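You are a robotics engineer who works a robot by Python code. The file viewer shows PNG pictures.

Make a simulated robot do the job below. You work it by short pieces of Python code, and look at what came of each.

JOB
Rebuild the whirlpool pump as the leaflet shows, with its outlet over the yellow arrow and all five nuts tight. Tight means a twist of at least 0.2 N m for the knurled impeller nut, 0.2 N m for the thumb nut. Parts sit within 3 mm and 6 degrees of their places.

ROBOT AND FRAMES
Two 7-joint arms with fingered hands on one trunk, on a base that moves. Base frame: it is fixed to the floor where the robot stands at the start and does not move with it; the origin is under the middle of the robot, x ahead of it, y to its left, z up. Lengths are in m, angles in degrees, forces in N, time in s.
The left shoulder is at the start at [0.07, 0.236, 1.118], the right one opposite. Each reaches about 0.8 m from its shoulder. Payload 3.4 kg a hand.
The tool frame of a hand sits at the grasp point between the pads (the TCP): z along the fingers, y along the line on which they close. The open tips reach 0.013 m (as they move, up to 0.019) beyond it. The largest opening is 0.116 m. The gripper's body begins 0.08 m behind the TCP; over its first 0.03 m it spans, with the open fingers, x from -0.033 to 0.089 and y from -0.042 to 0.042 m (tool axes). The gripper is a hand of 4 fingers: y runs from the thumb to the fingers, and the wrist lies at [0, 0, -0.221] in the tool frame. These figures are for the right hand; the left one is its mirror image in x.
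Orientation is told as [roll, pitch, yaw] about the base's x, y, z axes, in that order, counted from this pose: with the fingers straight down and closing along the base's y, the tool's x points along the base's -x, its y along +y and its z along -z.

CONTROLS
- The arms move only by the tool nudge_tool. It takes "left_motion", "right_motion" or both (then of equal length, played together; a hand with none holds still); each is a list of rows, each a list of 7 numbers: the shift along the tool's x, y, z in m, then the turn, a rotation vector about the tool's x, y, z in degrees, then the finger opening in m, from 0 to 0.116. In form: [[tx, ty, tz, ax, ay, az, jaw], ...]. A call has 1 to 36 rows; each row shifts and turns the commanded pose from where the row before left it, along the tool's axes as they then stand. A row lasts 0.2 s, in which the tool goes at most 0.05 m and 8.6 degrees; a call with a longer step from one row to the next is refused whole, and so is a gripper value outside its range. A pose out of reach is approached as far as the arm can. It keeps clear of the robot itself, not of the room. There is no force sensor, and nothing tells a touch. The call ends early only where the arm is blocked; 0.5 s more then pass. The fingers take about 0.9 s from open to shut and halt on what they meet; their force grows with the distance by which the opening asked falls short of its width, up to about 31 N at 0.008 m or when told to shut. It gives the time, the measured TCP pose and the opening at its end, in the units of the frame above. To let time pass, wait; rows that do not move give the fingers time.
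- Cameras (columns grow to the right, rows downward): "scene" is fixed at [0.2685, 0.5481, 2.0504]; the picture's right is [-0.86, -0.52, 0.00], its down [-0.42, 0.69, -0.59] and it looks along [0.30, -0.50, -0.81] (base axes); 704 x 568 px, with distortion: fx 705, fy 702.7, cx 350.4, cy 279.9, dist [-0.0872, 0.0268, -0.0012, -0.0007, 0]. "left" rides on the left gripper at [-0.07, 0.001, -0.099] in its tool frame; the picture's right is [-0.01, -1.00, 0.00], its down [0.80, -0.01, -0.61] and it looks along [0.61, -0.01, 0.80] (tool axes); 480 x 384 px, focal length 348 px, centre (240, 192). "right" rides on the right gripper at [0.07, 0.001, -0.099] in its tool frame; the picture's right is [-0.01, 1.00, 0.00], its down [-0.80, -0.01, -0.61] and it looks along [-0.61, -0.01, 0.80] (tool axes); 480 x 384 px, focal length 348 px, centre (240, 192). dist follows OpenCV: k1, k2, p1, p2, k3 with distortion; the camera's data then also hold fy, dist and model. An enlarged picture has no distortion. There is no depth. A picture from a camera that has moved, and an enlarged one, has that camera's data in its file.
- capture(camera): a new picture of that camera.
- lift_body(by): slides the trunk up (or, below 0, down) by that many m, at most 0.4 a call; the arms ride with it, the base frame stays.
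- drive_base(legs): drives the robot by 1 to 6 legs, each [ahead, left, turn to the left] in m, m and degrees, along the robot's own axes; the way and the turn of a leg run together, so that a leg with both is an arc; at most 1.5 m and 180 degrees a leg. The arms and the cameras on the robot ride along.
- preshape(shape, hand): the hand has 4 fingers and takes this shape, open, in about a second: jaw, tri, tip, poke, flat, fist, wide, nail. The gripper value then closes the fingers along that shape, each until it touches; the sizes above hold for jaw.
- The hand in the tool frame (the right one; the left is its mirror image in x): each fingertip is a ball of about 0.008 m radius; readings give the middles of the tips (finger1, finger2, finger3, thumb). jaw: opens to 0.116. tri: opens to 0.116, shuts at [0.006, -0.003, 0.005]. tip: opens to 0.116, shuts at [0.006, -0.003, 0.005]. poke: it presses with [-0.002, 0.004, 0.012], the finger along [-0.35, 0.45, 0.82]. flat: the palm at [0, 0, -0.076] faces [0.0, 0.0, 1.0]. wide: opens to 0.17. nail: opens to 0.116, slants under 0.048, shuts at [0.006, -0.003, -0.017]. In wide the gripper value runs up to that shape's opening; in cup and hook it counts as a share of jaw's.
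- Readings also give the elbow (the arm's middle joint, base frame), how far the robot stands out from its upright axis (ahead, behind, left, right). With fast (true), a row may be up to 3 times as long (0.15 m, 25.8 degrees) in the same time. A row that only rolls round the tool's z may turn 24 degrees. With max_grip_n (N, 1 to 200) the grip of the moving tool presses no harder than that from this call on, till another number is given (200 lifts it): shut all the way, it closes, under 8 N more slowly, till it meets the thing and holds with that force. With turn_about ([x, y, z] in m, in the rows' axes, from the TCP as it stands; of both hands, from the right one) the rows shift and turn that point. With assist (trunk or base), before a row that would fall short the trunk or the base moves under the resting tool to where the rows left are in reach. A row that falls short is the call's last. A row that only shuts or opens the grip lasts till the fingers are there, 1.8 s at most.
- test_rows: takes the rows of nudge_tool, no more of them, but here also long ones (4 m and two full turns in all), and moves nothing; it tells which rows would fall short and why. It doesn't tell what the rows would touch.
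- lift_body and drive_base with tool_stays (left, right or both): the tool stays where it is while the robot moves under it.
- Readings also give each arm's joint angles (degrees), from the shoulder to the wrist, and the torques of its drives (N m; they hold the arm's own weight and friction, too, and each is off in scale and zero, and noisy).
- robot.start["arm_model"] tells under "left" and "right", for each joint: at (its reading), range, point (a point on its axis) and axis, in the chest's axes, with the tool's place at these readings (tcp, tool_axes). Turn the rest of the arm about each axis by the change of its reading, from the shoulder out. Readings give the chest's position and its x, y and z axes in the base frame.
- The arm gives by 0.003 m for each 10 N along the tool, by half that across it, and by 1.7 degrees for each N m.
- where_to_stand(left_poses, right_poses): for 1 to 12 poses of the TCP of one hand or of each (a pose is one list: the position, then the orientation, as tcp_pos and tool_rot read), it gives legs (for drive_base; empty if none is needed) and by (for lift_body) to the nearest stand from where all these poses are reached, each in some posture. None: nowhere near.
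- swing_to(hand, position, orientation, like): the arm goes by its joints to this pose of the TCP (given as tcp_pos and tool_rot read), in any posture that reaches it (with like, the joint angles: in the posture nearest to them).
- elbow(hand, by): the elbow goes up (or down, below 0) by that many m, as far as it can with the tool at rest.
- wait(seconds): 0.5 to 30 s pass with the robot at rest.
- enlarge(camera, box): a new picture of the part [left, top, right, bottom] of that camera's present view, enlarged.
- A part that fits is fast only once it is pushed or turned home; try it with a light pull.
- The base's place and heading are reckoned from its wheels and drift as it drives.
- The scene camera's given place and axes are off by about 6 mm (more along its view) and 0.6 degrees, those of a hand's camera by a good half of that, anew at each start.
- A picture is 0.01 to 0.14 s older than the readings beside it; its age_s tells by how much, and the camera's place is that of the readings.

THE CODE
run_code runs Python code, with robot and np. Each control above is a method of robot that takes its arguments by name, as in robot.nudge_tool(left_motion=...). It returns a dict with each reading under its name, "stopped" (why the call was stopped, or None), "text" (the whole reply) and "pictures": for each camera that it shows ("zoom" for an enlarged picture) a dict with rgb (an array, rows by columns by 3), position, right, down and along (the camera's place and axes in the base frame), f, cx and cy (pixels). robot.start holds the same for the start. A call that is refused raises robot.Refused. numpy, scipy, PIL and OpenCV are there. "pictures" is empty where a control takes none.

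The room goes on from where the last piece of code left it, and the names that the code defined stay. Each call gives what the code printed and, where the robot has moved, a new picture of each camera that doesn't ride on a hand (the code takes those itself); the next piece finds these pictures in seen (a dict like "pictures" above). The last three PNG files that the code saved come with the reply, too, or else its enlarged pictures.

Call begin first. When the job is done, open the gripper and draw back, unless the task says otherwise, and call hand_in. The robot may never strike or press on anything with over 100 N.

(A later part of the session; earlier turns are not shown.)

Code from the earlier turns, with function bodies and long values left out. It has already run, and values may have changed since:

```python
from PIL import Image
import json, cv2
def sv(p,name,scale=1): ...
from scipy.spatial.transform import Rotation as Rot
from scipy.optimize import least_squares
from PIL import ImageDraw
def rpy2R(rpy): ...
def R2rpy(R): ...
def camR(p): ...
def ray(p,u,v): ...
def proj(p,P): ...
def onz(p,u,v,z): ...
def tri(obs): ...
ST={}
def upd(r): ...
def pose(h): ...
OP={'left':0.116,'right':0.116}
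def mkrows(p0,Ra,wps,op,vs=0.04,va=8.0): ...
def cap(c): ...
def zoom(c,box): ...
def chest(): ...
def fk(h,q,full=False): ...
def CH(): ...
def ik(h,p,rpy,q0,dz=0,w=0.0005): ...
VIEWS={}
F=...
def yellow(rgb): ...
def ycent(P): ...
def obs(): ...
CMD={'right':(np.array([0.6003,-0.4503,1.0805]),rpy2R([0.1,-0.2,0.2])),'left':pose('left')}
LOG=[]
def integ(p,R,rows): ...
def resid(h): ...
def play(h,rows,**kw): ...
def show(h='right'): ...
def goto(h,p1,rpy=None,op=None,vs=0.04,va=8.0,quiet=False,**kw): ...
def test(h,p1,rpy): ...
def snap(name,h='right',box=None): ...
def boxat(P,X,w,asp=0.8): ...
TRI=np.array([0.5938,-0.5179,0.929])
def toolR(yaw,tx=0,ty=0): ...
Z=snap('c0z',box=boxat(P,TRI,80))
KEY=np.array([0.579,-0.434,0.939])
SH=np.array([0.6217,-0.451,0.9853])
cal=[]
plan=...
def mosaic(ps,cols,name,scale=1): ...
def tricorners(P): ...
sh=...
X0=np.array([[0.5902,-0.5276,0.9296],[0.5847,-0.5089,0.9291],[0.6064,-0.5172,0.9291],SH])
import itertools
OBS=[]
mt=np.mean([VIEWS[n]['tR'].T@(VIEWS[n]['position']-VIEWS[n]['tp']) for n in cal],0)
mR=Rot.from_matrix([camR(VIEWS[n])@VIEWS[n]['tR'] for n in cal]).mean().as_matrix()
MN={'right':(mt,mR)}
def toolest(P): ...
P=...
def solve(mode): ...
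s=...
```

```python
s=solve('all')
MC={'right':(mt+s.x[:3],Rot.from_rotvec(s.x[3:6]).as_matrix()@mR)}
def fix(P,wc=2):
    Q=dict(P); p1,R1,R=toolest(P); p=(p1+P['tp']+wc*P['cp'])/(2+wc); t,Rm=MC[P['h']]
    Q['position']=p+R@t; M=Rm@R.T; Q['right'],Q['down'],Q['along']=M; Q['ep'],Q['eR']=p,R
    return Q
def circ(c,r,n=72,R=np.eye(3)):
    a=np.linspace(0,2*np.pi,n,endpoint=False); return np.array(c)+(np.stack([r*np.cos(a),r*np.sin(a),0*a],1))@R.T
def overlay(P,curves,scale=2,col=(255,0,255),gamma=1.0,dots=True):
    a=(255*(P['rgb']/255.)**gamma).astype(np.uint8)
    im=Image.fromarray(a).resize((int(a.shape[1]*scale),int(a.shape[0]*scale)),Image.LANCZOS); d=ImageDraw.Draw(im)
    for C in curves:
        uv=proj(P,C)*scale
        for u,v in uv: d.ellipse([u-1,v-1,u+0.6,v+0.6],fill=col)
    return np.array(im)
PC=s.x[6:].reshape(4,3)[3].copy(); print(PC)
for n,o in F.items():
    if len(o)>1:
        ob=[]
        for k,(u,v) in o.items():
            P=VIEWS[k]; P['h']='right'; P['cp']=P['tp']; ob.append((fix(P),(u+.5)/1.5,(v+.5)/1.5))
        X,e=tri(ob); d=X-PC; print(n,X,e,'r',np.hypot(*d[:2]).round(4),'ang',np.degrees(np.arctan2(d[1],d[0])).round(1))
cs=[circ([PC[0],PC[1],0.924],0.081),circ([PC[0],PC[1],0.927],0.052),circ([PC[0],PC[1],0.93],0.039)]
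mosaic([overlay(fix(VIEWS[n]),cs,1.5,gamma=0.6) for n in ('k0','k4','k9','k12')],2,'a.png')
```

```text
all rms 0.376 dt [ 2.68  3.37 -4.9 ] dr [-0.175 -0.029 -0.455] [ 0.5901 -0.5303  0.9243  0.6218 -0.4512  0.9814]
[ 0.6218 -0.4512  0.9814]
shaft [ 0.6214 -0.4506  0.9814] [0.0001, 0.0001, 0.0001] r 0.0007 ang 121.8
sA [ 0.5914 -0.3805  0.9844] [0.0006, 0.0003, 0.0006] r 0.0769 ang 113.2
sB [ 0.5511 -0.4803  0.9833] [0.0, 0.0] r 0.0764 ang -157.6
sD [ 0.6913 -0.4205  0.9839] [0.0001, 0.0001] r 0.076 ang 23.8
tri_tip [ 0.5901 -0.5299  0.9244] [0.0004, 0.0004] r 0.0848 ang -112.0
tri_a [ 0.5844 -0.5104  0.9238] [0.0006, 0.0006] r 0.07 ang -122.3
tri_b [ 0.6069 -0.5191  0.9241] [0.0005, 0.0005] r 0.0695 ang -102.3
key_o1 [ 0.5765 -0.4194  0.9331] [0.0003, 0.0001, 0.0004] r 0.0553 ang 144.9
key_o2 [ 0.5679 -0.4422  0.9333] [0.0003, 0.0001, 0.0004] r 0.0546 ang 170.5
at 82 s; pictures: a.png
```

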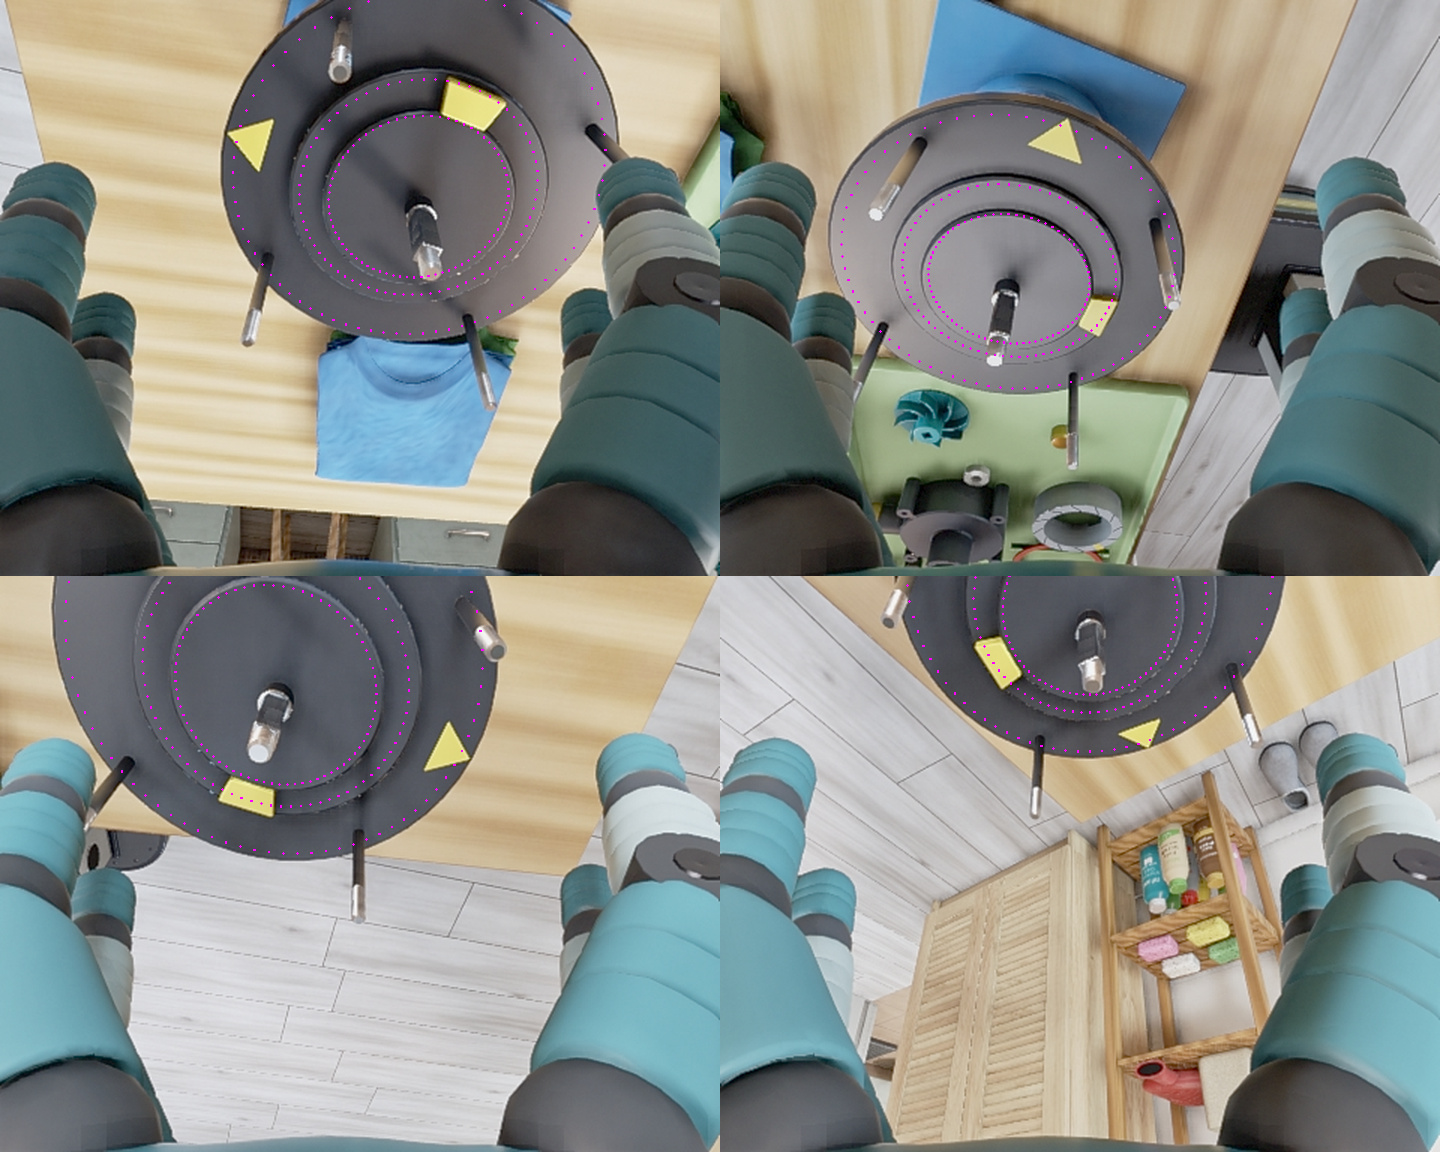

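```python
PC=np.array([0.6217,-0.4510,0.9238])
goto('right',[0.62,-0.35,1.08],[0,0,180])
goto('right',[0.66,-0.13,1.0],[0,0,135])
def look(name,p,R,zooms=()):
    t=test('right',p,R)
    if 'every' not in t: print(name,'skip',t[:200]); return None
    goto('right',p,R); upd(robot.wait(seconds=0.5)); P=snap(name)
    for i,(X,w) in enumerate(zooms): snap(name+'z%d'%i,box=boxat(fix(P),np.array(X),w))
    return P
a=look('t1',[0.69,-0.13,0.90],toolR(90,0,10))
b=look('t2',[0.61,0.0,0.90],toolR(90,0,10))
c=look('t3',[0.61,0.10,0.90],toolR(90,0,0))
d=look('t4',[0.63,0.10,0.91],toolR(180,0,0))
mosaic([x for x in (a,b,c,d) if x],2,'a.png',1.5)
```

```text
right cmd [ 0.62 -0.35  1.08] [  0.   0. 180.] res [ 0.9  0.6 -0.3] [ 0.   0.3 -0.3] op 0.1161 q [130.1, 69.6, -112.9, 90.6, -76.4, 105.0, -77.8] tau [9.5, -5.87, 5.65, -1.45, 0.04, 0.01, 0.0]
right cmd [ 0.66 -0.13  1.  ] [  0.   0. 135.] res [1.1 1.3 0.3] [-0.1  0.1 -0.1] op 0.1161 q [121.1, 44.9, -114.9, 103.8, -69.7, 83.4, 0.0] tau [11.46, -1.34, 5.18, -2.45, -0.11, -0.01, -0.02]
right cmd [ 0.69 -0.13  0.9 ] [ 0. 10. 90.] res [ 2.2 -0.2  2. ] [-0.3  0.3 -0.4] op 0.1161 q [113.5, 31.6, -125.1, 96.4, -78.3, 74.5, 49.4] tau [12.76, -1.1, 5.12, -2.1, -0.08, 0.16, -0.02]
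right cmd [ 0.61 -0.    0.9 ] [ 0. 10. 90.] res [ 3.3  0.8 -2.6] [-0.2  0.1 -0.4] op 0.1161 q [114.2, 17.2, -119.6, 108.4, -75.9, 73.0, 74.5] tau [11.45, 0.97, 5.0, -1.92, 0.01, 0.07, -0.05]
right cmd [0.61 0.1  0.9 ] [ 0.  0. 90.] res [ 4.4  1.  -0.6] [-0.2  0.3 -0.4] op 0.1161 q [109.8, 7.5, -113.4, 100.2, -72.7, 67.4, 77.4] tau [11.8, 1.8, 4.98, -1.75, -0.12, -0.06, 0.02]
right cmd [0.63 0.1  0.91] [ -0.   0. 180.] res [ 2.5 -0.3 -1.2] [-0.1 -0.1 -0.2] op 0.1161 q [103.4, 9.1, -106.7, 96.2, -78.3, 74.5, -14.3] tau [12.8, 1.48, 5.68, -1.09, -0.04, 0.0, 0.04]
at 97 s; pictures: scene, a.png
```

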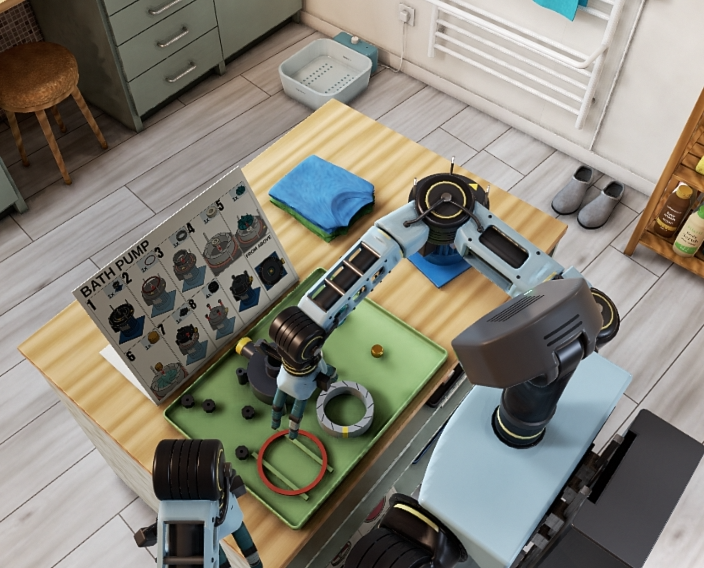

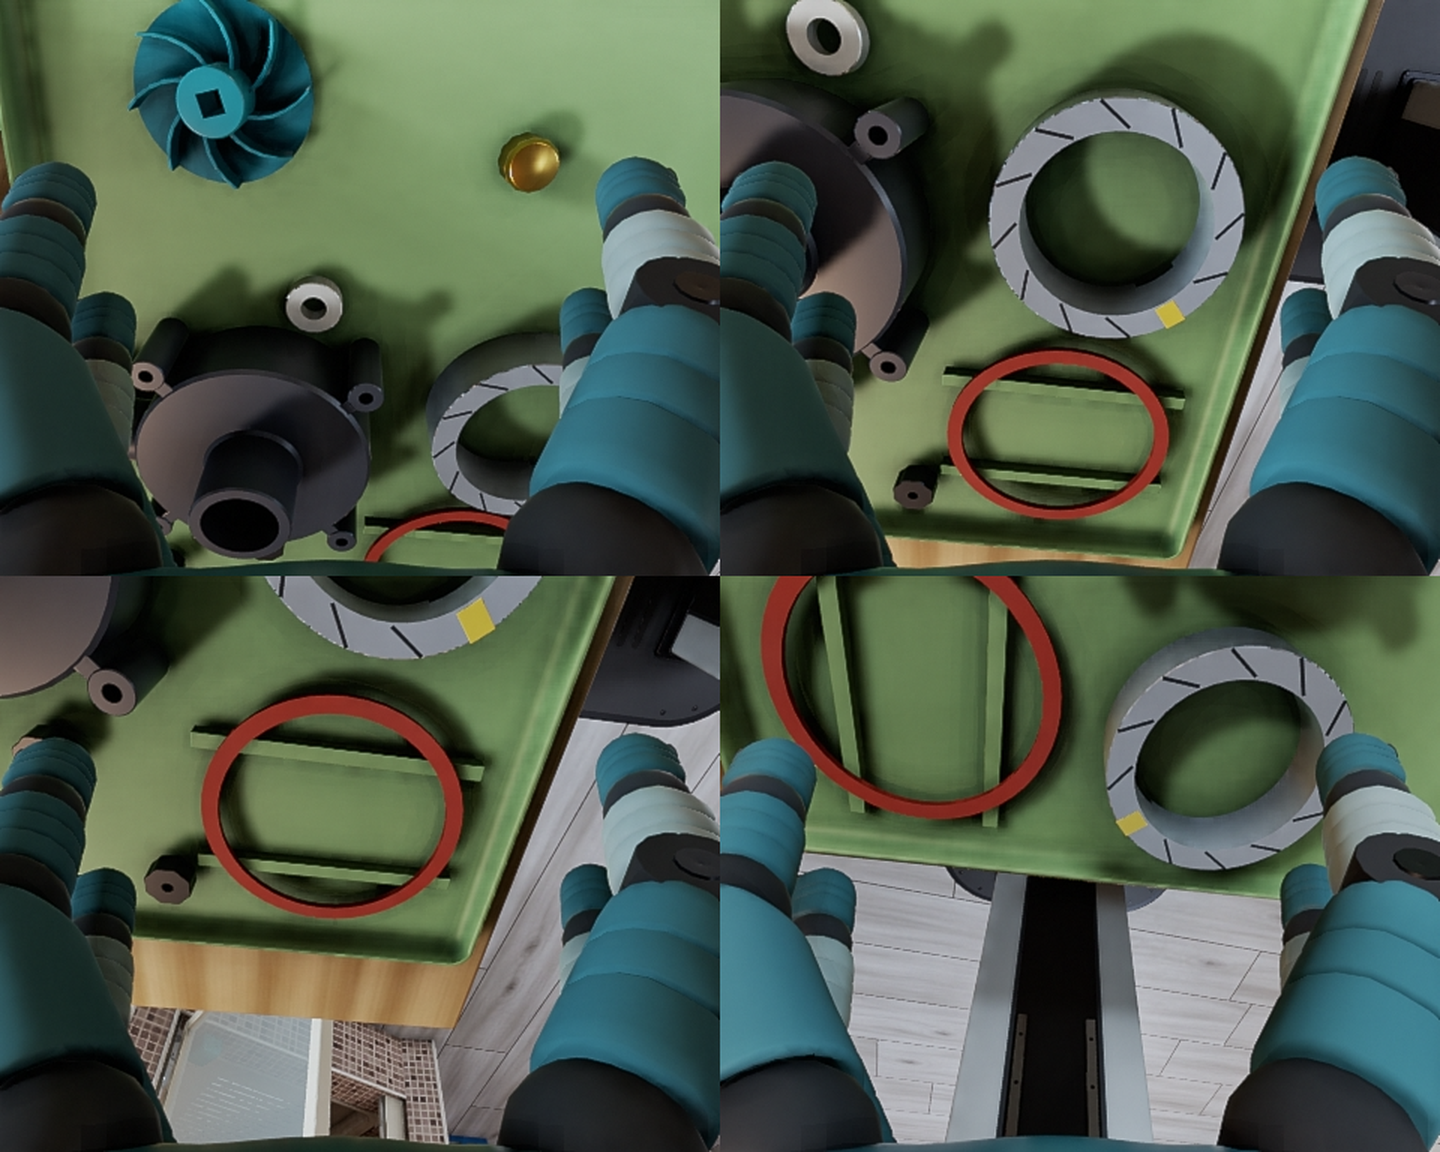

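```python
print(ST['right_elbow'],ST['chest position'],ST['chest axes'])
from scipy.ndimage import map_coordinates, gaussian_filter
def fix(P,wc=0):
    Q=dict(P); p1,R1,R=toolest(P); p=(p1+P['tp']+wc*P['cp'])/(2+wc); t,Rm=MC[P['h']]
    Q['position']=p+R@t; M=Rm@R.T; Q['right'],Q['down'],Q['along']=M; Q['ep'],Q['eR']=p,R
    return Q
def edges(P,C,w,minstr=6,sig=0.7,feat=None,sign=0):
    a=P['rgb'].astype(float) if feat is None else feat(P['rgb'].astype(float))[...,None]
    a=gaussian_filter(a,(sig,sig,0)); uv=proj(P,C); H,W=a.shape[:2]
    tg=np.roll(uv,-1,0)-np.roll(uv,1,0); tg/=np.linalg.norm(tg,axis=1)[:,None]+1e-9; nr=np.stack([tg[:,1],-tg[:,0]],1)
    if np.sum((uv-uv.mean(0))*nr)<0: nr=-nr
    ss=np.arange(-w,w+0.01,0.25); out=[]
    for i in range(len(uv)):
        pts=uv[i]+ss[:,None]*nr[i]-0.5
        if pts.min()<1 or pts[:,0].max()>W-2 or pts[:,1].max()>H-2: continue
        pr=np.stack([map_coordinates(a[...,c],[pts[:,1],pts[:,0]],order=3,prefilter=False) for c in range(a.shape[2])],1)
        g=np.gradient(pr,axis=0)*4; g=np.linalg.norm(g,axis=1) if sign==0 else sign*g[:,0]
        k=np.argmax(g)
        if g[k]<minstr or k==0 or k==len(ss)-1: continue
        out.append((i,uv[i]+ss[k]*nr[i],nr[i]))
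    return out
def fitmodel(Ps,model,x0,ws=(6,3,2),verbose=True,prior=None,**kw):
    x=np.array(x0,float)
    for w in ws:
        E=[]
        for pi,P in enumerate(Ps):
            for ci,C in enumerate(model(x)):
                e=edges(P,C,w*max(1,P['f']/1000),**kw)
                if e: E.append((P,ci,np.array([q[0] for q in e]),np.array([q[1] for q in e]),np.array([q[2] for q in e])))
        def f(x):
            M=model(x); o=[np.sum((proj(P,M[ci][idx])-uv)*nr,1)/max(1,P['f']/1000) for P,ci,idx,uv,nr in E]
            if prior is not None: o.append(prior(x))
            return np.concatenate(o)
        s=least_squares(f,x,loss='cauchy',f_scale=0.5,x_scale=1e-3); x=s.x
    if verbose: print('fit',x.round(5),'n',len(s.fun),'med',np.median(np.abs(s.fun)).round(2))
    return x
T2,T3,T4,T1=[fix(VIEWS[k]) for k in ('t2','t3','t4','t1')]
g0,e=tri([(T2,(1058-720)/1.5,428/1.5),(T3,333/1.5,(800-576)/1.5)]); print(g0,e)
print(tri([(T2,(1170-720)/1.5,315/1.5),(T3,476/1.5,(620-576)/1.5),(T4,(1130-720)/1.5,(824-576)/1.5)]))
print('rib',tri([(T2,(1184-720)/1.5,409/1.5),(T3,482/1.5,(781-576)/1.5),(T4,(997-720)/1.5,(828-576)/1.5)]))
for z in (0.76,0.765,0.77):
    print(z,[onz(T3,u/1.5,(v-576)/1.5,z)[:2] for u,v in [(202,803),(463,810),(330,695),(340,918)]],[onz(T4,(u-720)/1.5,(v-576)/1.5,z)[:2] for u,v in [(761,640),(1061,690),(930,818)]])
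```

```text
[0.5296, -0.177, 1.2076] [0.2305, 0.1201, 1.1523] [[0.9901, -0.1406, -0.0022], [0.1406, 0.9901, -0.0014], [0.0024, 0.0011, 1.0]]
[0.6248 0.156  0.7805] [0.0012, 0.0012]
(array([0.5677, 0.0723, 0.7987]), [0.0011, 0.0008, 0.0003])
rib (array([0.5548, 0.1424, 0.7837]), [0.0008, 0.0034, 0.0027])
0.76 [array([0.6946, 0.1678]), array([0.5552, 0.176 ]), array([0.6233, 0.1117]), array([0.6251, 0.253 ])] [array([0.646 , 0.2406]), array([0.6203, 0.1047]), array([0.5491, 0.1819])]
0.765 [array([0.6929, 0.1649]), array([0.5563, 0.1729]), array([0.623, 0.11 ]), array([0.6247, 0.2484])] [array([0.6471, 0.2378]), array([0.6219, 0.1045]), array([0.5522, 0.1802])]
0.77 [array([0.6911, 0.162 ]), array([0.5574, 0.1699]), array([0.6227, 0.1083]), array([0.6244, 0.2437])] [array([0.6483, 0.2349]), array([0.6236, 0.1043]), array([0.5553, 0.1785])]
at 97 s; pictures: none, as the robot has not moved
```

```python
ring=lambda x:[circ(x[:3],x[3]),circ(x[:3],x[4])]
G=fitmodel([T2,T3,T4],ring,[0.625,0.168,0.772,0.066,0.058],ws=(5,3,1.5),feat=lambda a:a[...,0]-a[...,1])
print(onz(T2,(1118-720)/1.5,214/1.5,0.795))
D=fitmodel([T2,T1,T4],ring,[0.593,0.028,0.795,0.056,0.041],ws=(5,3,1.5))
mosaic([overlay(P,ring(G)+ring(D),1.5,col=(0,255,255)) for P in (T1,T2,T3,T4)],2,'a.png')
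Z=zoom('scene',[250,410,350,510]); sv(Z,'b.png')
```

```text
fit [0.6221 0.1731 0.7659 0.0687 0.0598] n 129 med 0.43
[0.5936 0.0225 0.795 ]
fit [0.5942 0.0289 0.7993 0.0551 0.0422] n 293 med 0.37
at 97 s; pictures: a.png, b.png
```

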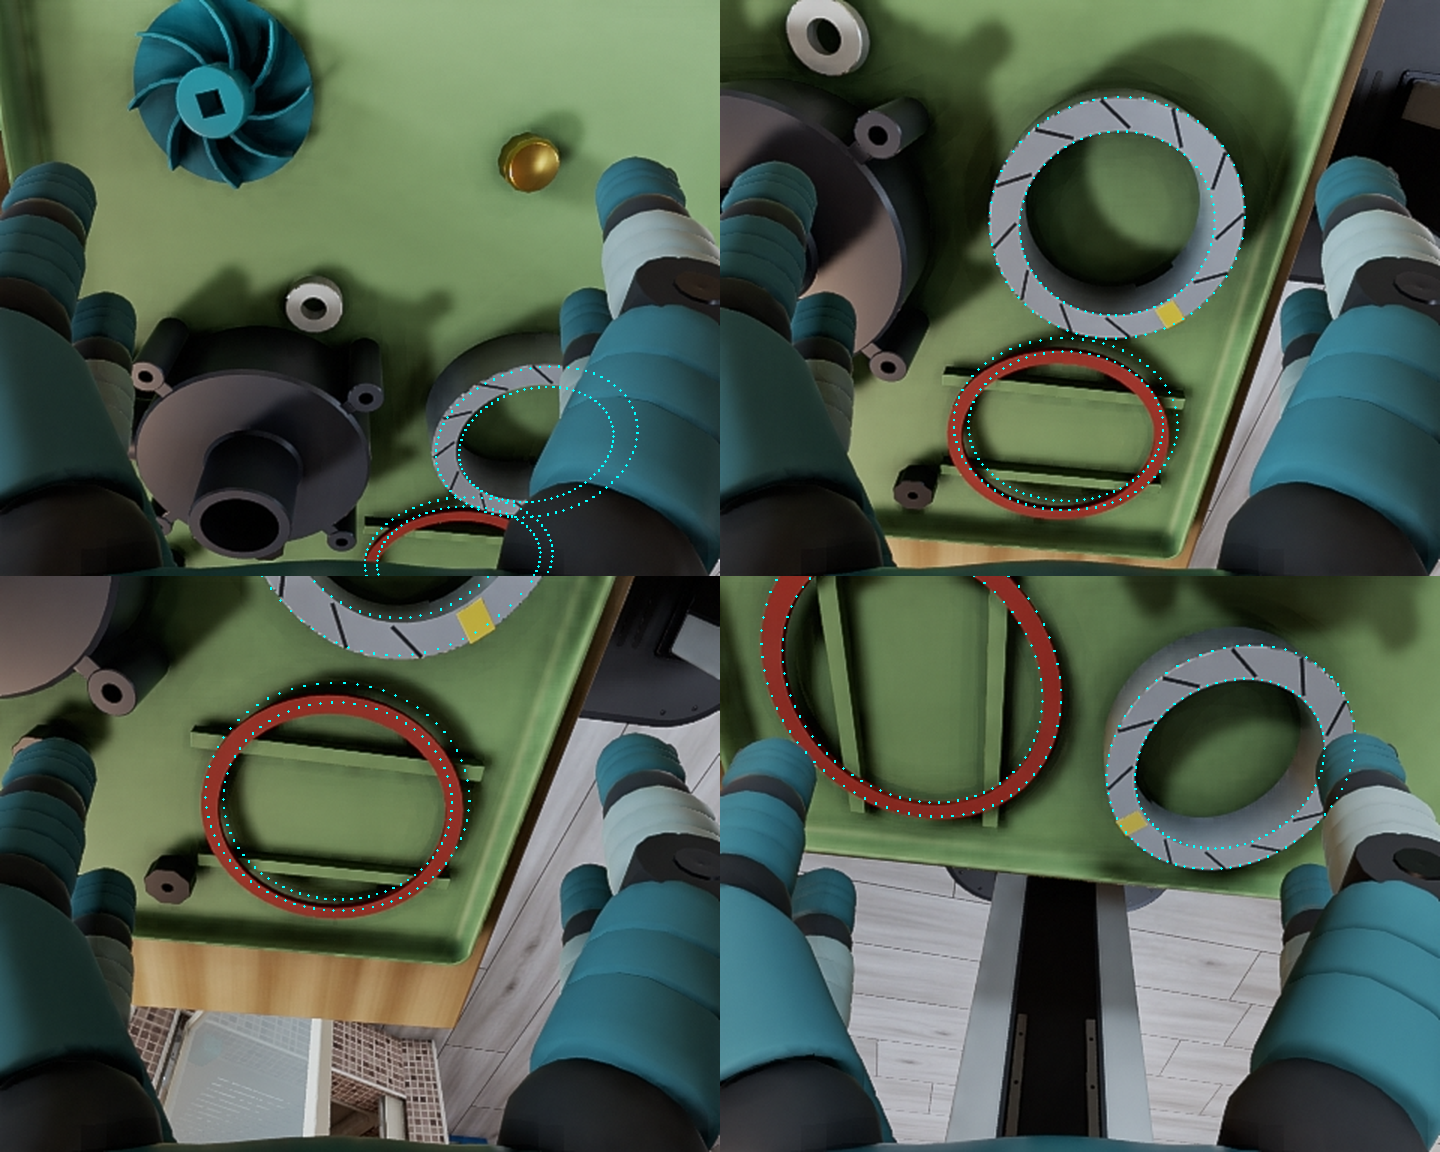

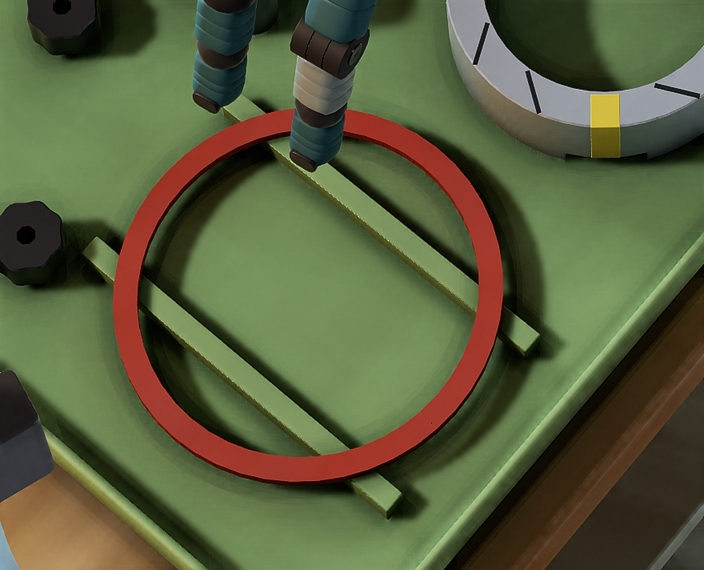

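```python
print(onz(T3,333/1.5,(800-576)/1.5,0.785))
G=fitmodel([T2,T3,T4],ring,[0.6262,0.164,0.785,0.064,0.056],ws=(4,3,2,1.5),feat=lambda a:a[...,0]-a[...,1])
# diffuser inner bottom edge
Db=fitmodel([T2,T4],lambda x:[circ([D[0],D[1],x[0]],D[4])],[0.772],ws=(5,3,2))
mosaic([overlay(P,ring(G)+[circ([D[0],D[1],Db[0]],D[4])],1.5,col=(0,255,255)) for P in (T1,T2,T3,T4)],2,'a.png')
```

```text
[0.6233 0.1534 0.785 ]
fit [0.626  0.1692 0.7789 0.0655 0.0568] n 299 med 0.41
fit [0.7694] n 88 med 0.25
at 97 s; pictures: a.png
```

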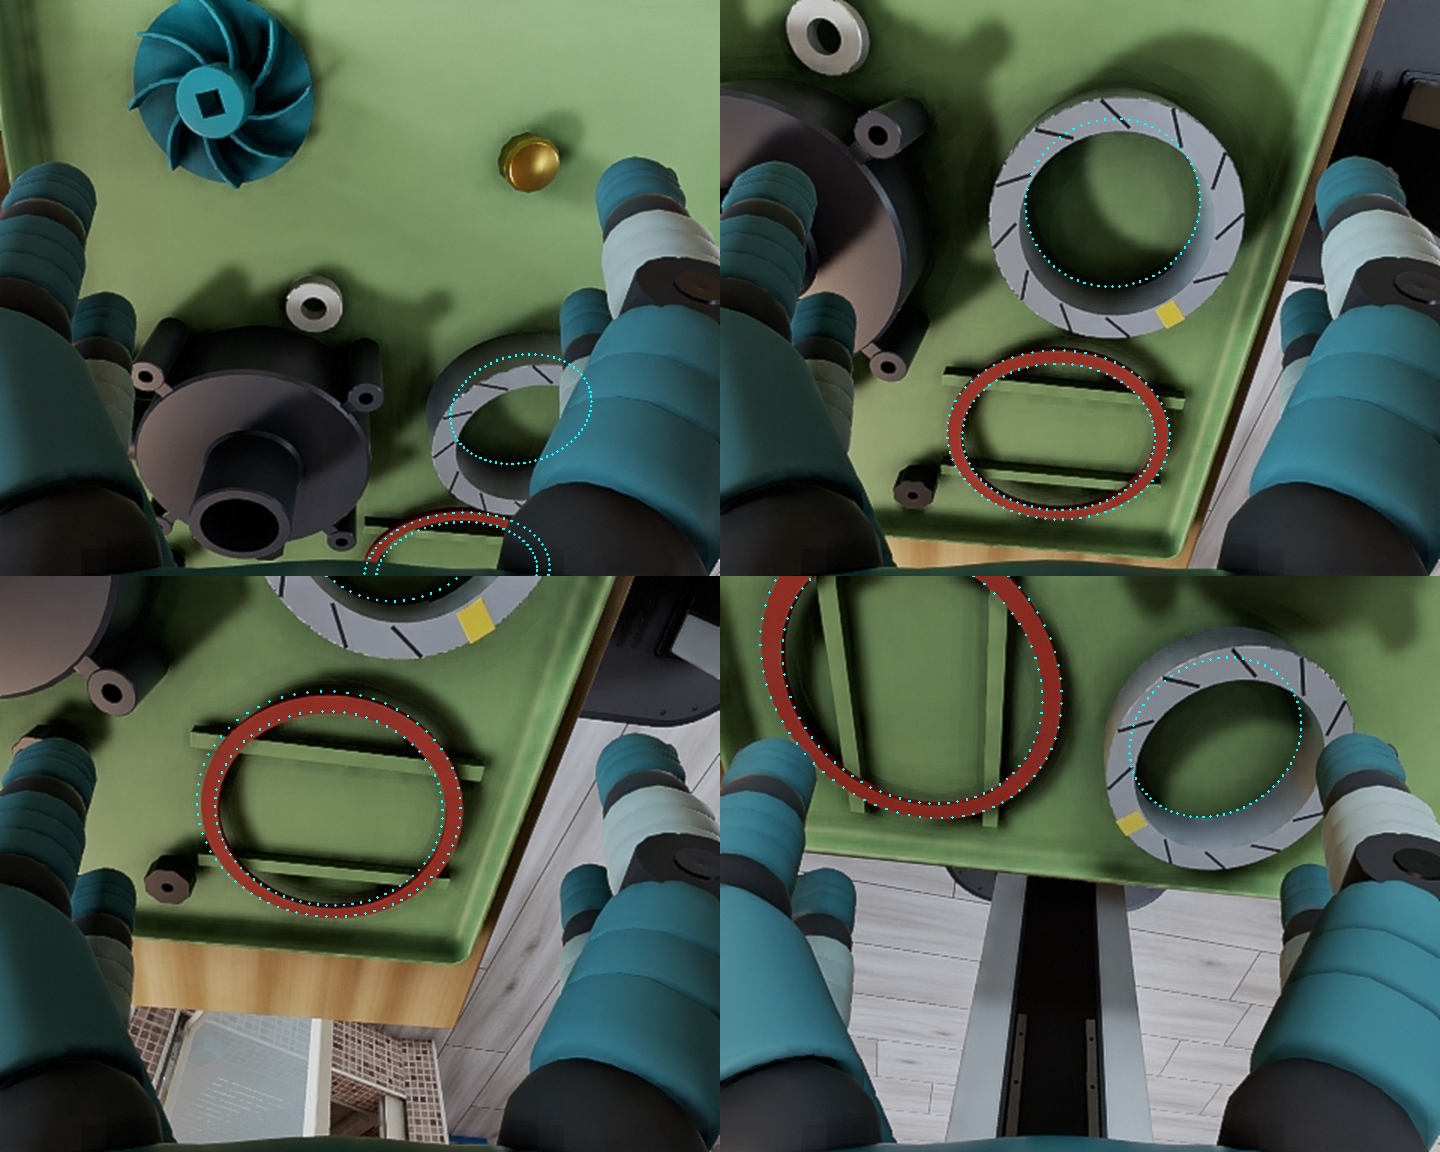

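```python
def sync(h='right',n=None):
    # re-zero the command offset from the latest reading and picture pose
    pass
goto('right',[0.624,0.169,0.86],[0,0,82])
r=upd(robot.preshape(shape='wide',hand='right')); print(r['right_fingertips'],r['right_opening'])
def grip(op,h='right',**kw):
    OP[h]=op; r=play(h,[[0,0,0,0,0,0,op]],**kw); 
    print('op',r[h+'_opening'],'tips',r[h+'_fingertips']); return r
for op in (0.15,0.135,0.125,0.118,0.14):
    grip(op)
upd(robot.wait(seconds=0.5)); P=snap('g1'); show()
G1=fitmodel([fix(P)],lambda x:ring([x[0],x[1],G[2],x[2],x[3]]),G[[0,1,3,4]],ws=(4,2,1.5),feat=lambda a:a[...,0]-a[...,1])
sv({'rgb':overlay(fix(P),ring(G),2,col=(0,255,255))},'a.png')
Z=zoom('scene',[250,380,370,500]); sv(Z,'b.png')
```

```text
right cmd [0.624 0.169 0.86 ] [ 0.  0. 82.] res [ 3.5 -0.4 -2. ] [-0.4  0.2 -0.4] op 0.1161 q [103.0, -7.6, -114.3, 83.7, -73.0, 66.6, 85.3] tau [12.01, 1.33, 4.85, -2.16, -0.04, 0.01, 0.02]
[[0.0195, 0.0926, -0.0134], [-0.0193, 0.0936, -0.0131], [-0.0197, -0.0935, -0.013], [0.0189, -0.095, -0.0137]] 0.169
op 0.1499 tips [[0.0193, 0.0804, -0.0053], [-0.0183, 0.0819, -0.0055], [-0.0187, -0.0814, -0.0052], [0.0192, -0.083, -0.0058]]
op 0.1364 tips [[0.0189, 0.0754, -0.0009], [-0.0192, 0.0754, -0.0014], [-0.018, -0.0754, -0.0011], [0.0186, -0.0751, -0.0008]]
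op 0.1217 tips [[0.0194, 0.0698, 0.0025], [-0.0194, 0.0708, 0.0019], [-0.0192, -0.0698, 0.0035], [0.0191, -0.0714, 0.0029]]
op 0.1143 tips [[0.0191, 0.0644, 0.0048], [-0.0189, 0.0651, 0.0057], [-0.0191, -0.0647, 0.0048], [0.0191, -0.0665, 0.0048]]
op 0.1408 tips [[0.019, 0.0775, -0.0034], [-0.0198, 0.0774, -0.0029], [-0.0191, -0.0779, -0.0026], [0.0191, -0.0777, -0.0024]]
right cmd [0.624 0.169 0.86 ] [ 0.  0. 82.] res [ 3.6 -0.4 -1.9] [-0.5  0.3 -0.3] op 0.1409 q [103.0, -7.6, -114.3, 83.8, -73.1, 66.6, 85.2] tau [11.95, 1.42, 4.96, -2.1, -0.03, 0.03, 0.01]
fit [0.6251 0.17   0.0649 0.0564] n 103 med 0.06
at 107 s; pictures: scene, a.png, b.png
```

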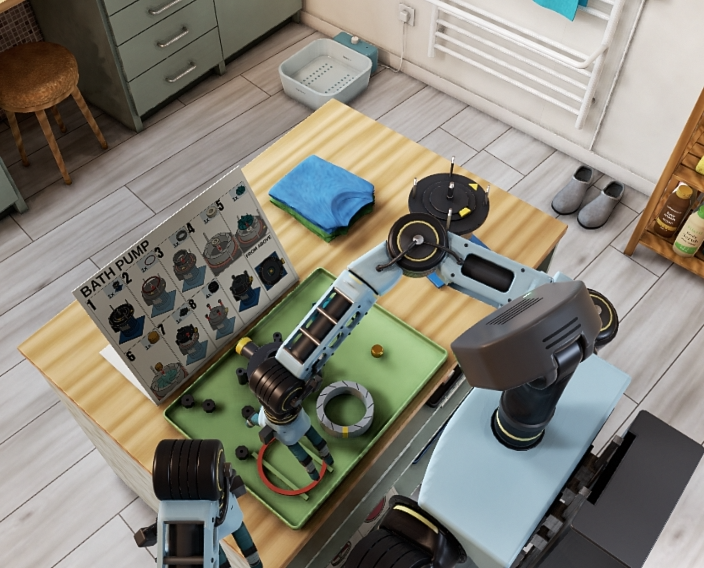

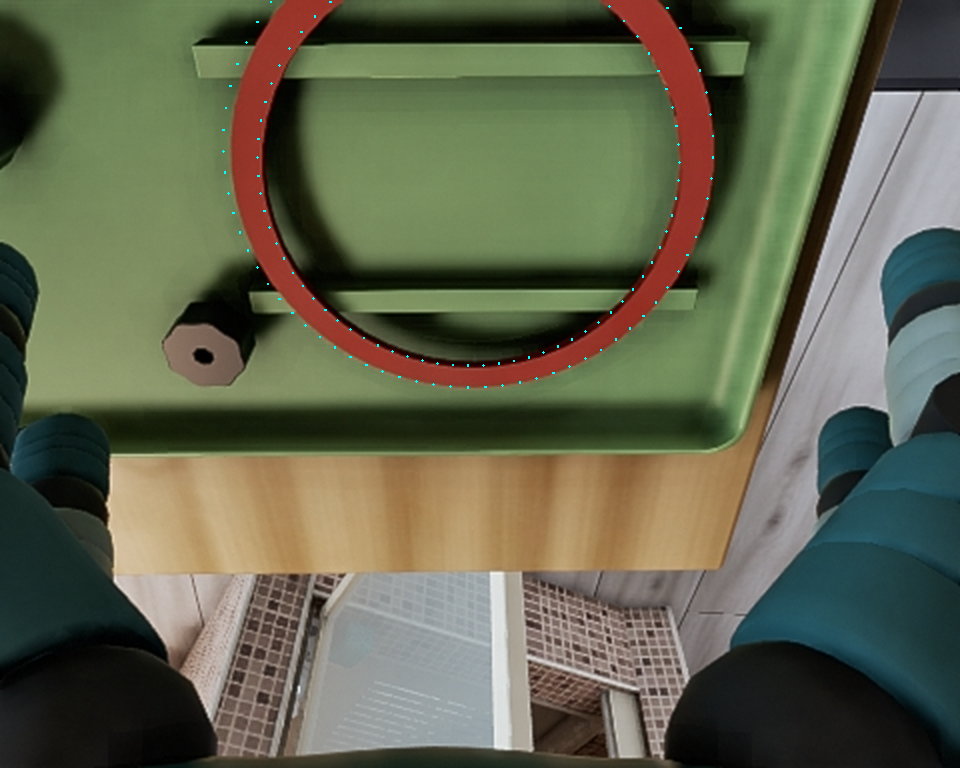

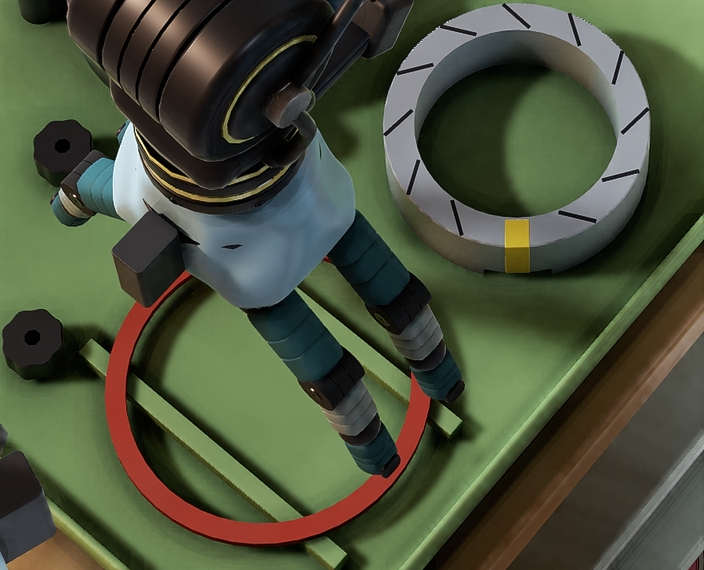

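```python
OFF={'right':(np.zeros(3),np.zeros(3)),'left':(np.zeros(3),np.zeros(3))}
def meas(h='right',name='last',gain=1.0,wait=0.5):
    if wait: upd(robot.wait(seconds=wait))
    P=snap(name,h); Q=fix(P); dp=Q['ep']-P['cp']; dr=Rot.from_matrix(Q['eR']@P['cR'].T).as_rotvec()
    OFF[h]=(OFF[h][0]+gain*(dp-OFF[h][0]),OFF[h][1]+gain*(dr-OFF[h][1]))
    print('  actual',Q['ep'],R2rpy(Q['eR']).round(2),'off',(OFF[h][0]*1e3).round(1),np.degrees(OFF[h][1]).round(2))
    return Q
def mv(p,R=None,h='right',**kw):
    if R is None: Rc=CMD[h][1]
    else:
        R=rpy2R(R) if np.ndim(R)==1 else R; Rc=Rot.from_rotvec(-OFF[h][1]).as_matrix()@R
    return goto(h,np.array(p,float)-OFF[h][0],Rc,**kw)
def rel(d,h='right',**kw): return goto(h,CMD[h][0]+np.array(d,float),None,**kw)
meas(wait=0)
mv([0.6252,0.170,0.81],[0,0,82],op=0.146,vs=0.02); Q=meas(gain=0.7)
G2=fitmodel([Q,fix(VIEWS['g1'])],ring,[0.6251,0.17,0.7795,0.0648,0.0564],ws=(4,2,1.5),feat=lambda a:a[...,0]-a[...,1])
sv({'rgb':overlay(Q,ring(G2),2,col=(0,255,255))},'a.png')
```

```text
actual [0.627  0.1683 0.8582] [ 0.07  0.44 81.72] off [ 3.  -0.7 -1.8] [-0.42  0.14 -0.28]
right cmd [0.6222 0.1707 0.8118] [-0.1 -0.4 82.3] res [ 3.2 -1.2 -2.2] [-0.3  0.2 -0.6] op 0.145 q [97.6, -9.5, -118.6, 81.3, -76.7, 61.8, 85.7] tau [12.05, 1.2, 4.5, -1.53, -0.13, -0.08, 0.04]
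  actual [0.6249 0.169  0.8097] [-0.   -0.24 81.76] off [ 2.8 -1.4 -2. ] [-0.26  0.11 -0.45]
fit [0.625  0.1705 0.7779 0.0652 0.0567] n 193 med 0.28
at 108 s; pictures: scene, a.png
```

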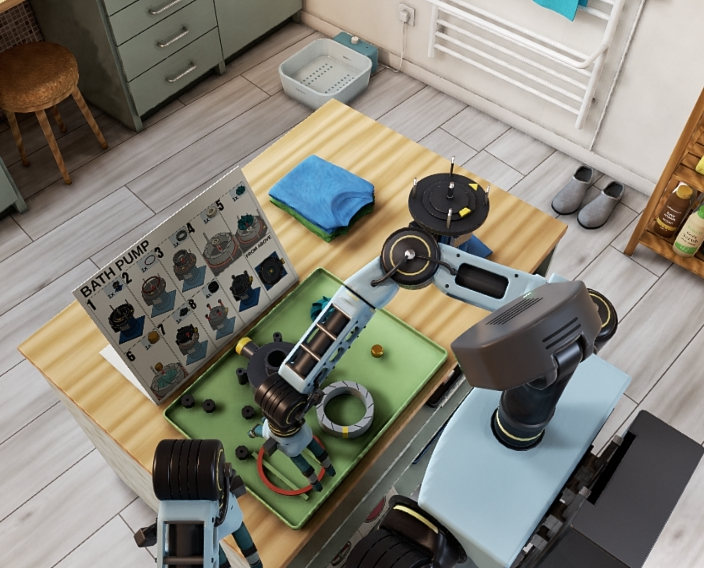

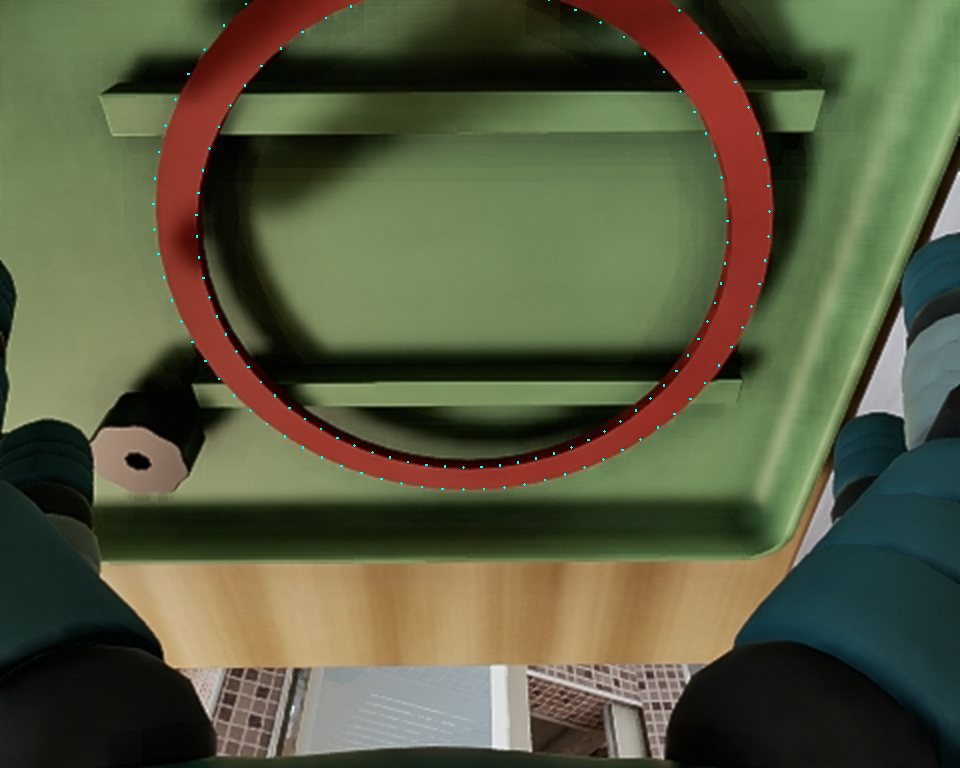

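```python
def intool(Q,X): return Q['eR'].T@(np.array(X)-Q['ep'])
print([intool(Q,onz(Q,u/2,v/2,0.776)).round(4) for u,v in [(113,135),(812,131),(193,383),(742,380)]])
mv([0.6251,0.1703,0.783],[0,0,82],vs=0.01); Q=meas(gain=0.5); sv(Q,'a.png',1.5)
grip(0.132)
r=grip(0.10,max_grip_n=8); show()
Q=meas(gain=0); sv(Q,'b.png',1.5)
Z=zoom('scene',[240,400,350,510]); sv(Z,'c.png')
```

```text
[array([ 0.0308, -0.0669,  0.0336]), array([0.0292, 0.0687, 0.0336]), array([-0.0296, -0.0675,  0.0339]), array([-0.0313,  0.068 ,  0.0338])]
right cmd [0.6223 0.1717 0.785 ] [-0.1 -0.3 82.5] res [ 3.5 -0.6 -1. ] [-0.   0.2 -0.3] op 0.145 q [94.4, -11.1, -120.7, 78.5, -78.2, 59.9, 84.9] tau [11.73, -0.02, 4.48, -1.25, -0.11, -0.07, 0.04]
  actual [0.6259 0.1712 0.7843] [ 0.08 -0.22 82.18] off [ 3.2 -0.9 -1.3] [-0.14  0.14 -0.36]
op 0.1321 tips [[0.0191, 0.0742, -0.0002], [-0.0188, 0.0739, -0.0004], [-0.0189, -0.0737, -0.0004], [0.0192, -0.074, -0.0002]]
op 0.1063 tips [[0.0182, 0.0586, 0.0063], [-0.0192, 0.0578, 0.0062], [-0.0193, -0.0583, 0.0062], [0.019, -0.0573, 0.0062]]
right cmd [0.6223 0.1717 0.785 ] [-0.1 -0.3 82.5] res [ 2.5 -0.3  3.8] [ 0.   0.1 -0.3] op 0.1063 q [94.8, -11.0, -120.4, 78.7, -78.0, 60.2, 84.9] tau [8.48, 0.5, 1.37, -0.94, -0.21, -0.11, 0.04]
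  actual [0.625  0.1715 0.7885] [-0.1  -0.41 82.19] off [ 3.2 -0.9 -1.3] [-0.14  0.14 -0.36]
at 112 s; pictures: scene, a.png, b.png, c.png
```

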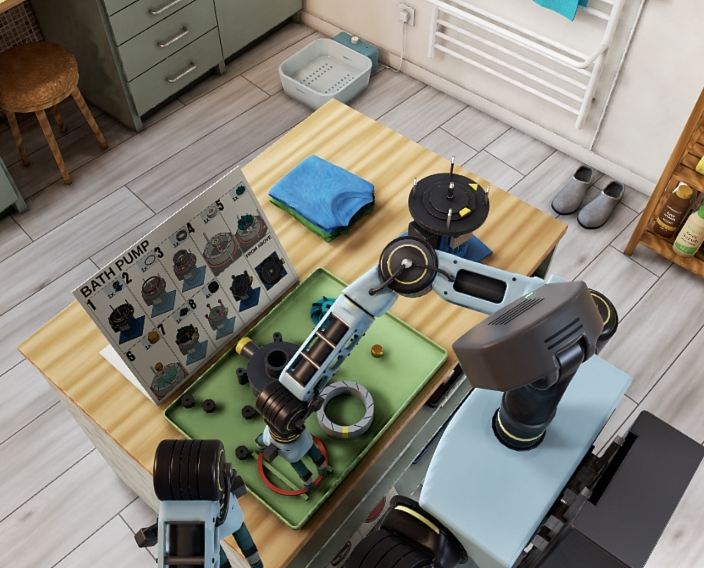

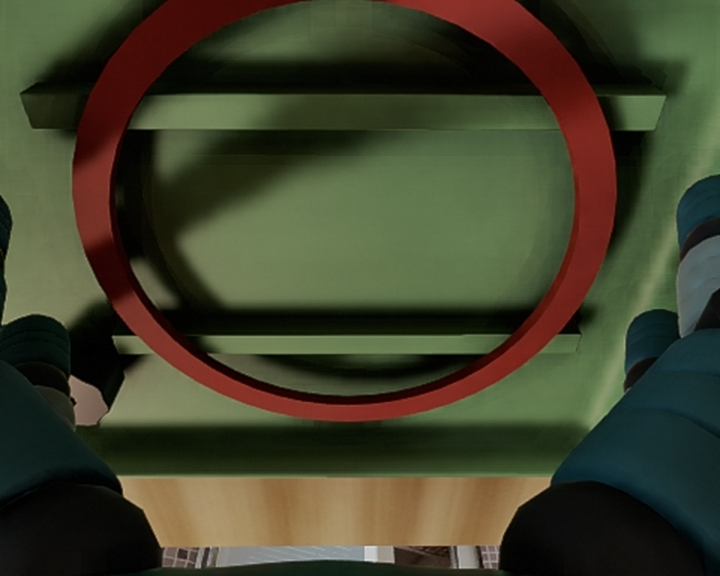

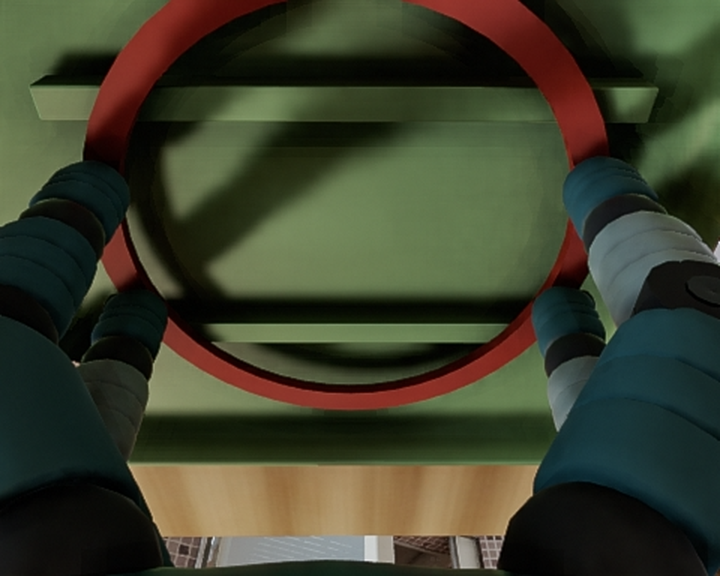

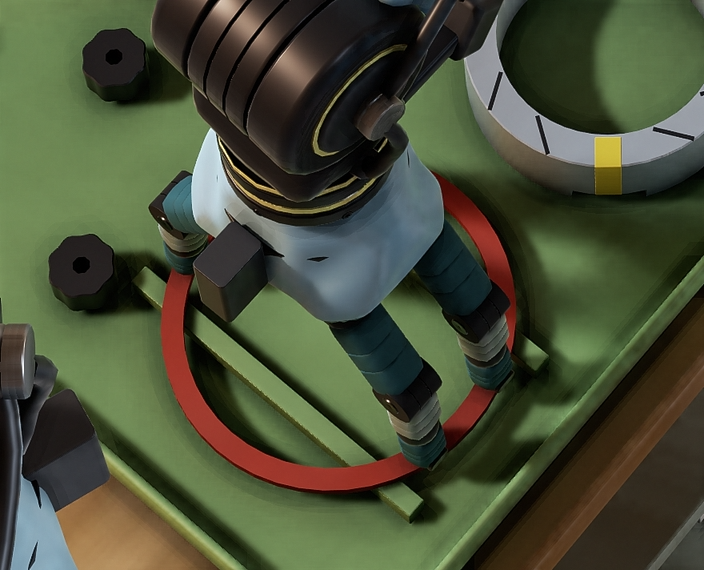

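```python
Qc=Q; tipsC=np.array(ST['right_fingertips'])
grip(0.14); Q=meas(gain=0.5); show()
def sphere_outline(P,c,r,n=36):
    d=c-P['position']; d/=np.linalg.norm(d); a=np.cross(d,[0,0,1.]); a/=np.linalg.norm(a); b=np.cross(d,a)
    return circ(c,r,n,np.stack([a,b,d],1))
def tipcurves(Q,tips): return [sphere_outline(Q,Q['ep']+Q['eR']@t,0.008) for t in np.array(tips)]
a=overlay(Qc,tipcurves(Qc,tipsC)+ring(G2),2,col=(255,255,0),gamma=0.6)
Qn=dict(Qc); t,Rm=MN['right']; Qn['position']=Qc['ep']+Qc['eR']@t; Qn['right'],Qn['down'],Qn['along']=Rm@Qc['eR'].T
b=overlay(Qn,tipcurves(Qn,tipsC),2,col=(255,255,0),gamma=0.6)
sv({'rgb':a},'a.png'); sv({'rgb':b},'b.png')
for P_ in (Qc,Q): fitmodel([P_],lambda x:ring([x[0],x[1],x[2],0.065,0.0566]),[0.625,0.1703,0.779],ws=(4,2,1.5),feat=lambda a:a[...,0]-a[...,1])
```

```text
op 0.1414 tips [[0.0193, 0.0787, -0.0031], [-0.02, 0.0787, -0.0033], [-0.0189, -0.078, -0.0032], [0.0192, -0.0788, -0.0031]]
  actual [0.6245 0.1712 0.7842] [ 0.09 -0.19 82.12] off [ 2.7 -0.7 -1.1] [-0.1   0.15 -0.35]
right cmd [0.6223 0.1717 0.785 ] [-0.1 -0.3 82.5] res [ 2.3 -0.6 -0.6] [-0.   0.2 -0.4] op 0.1412 q [94.4, -11.1, -120.7, 78.6, -78.2, 59.9, 85.0] tau [12.05, 0.52, 4.74, -1.71, -0.05, 0.01, 0.03]
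fit [0.6243 0.1711 0.7784] n 89 med 0.22
fit [0.6238 0.1711 0.7783] n 115 med 0.23
at 114 s; pictures: scene, a.png, b.png
```

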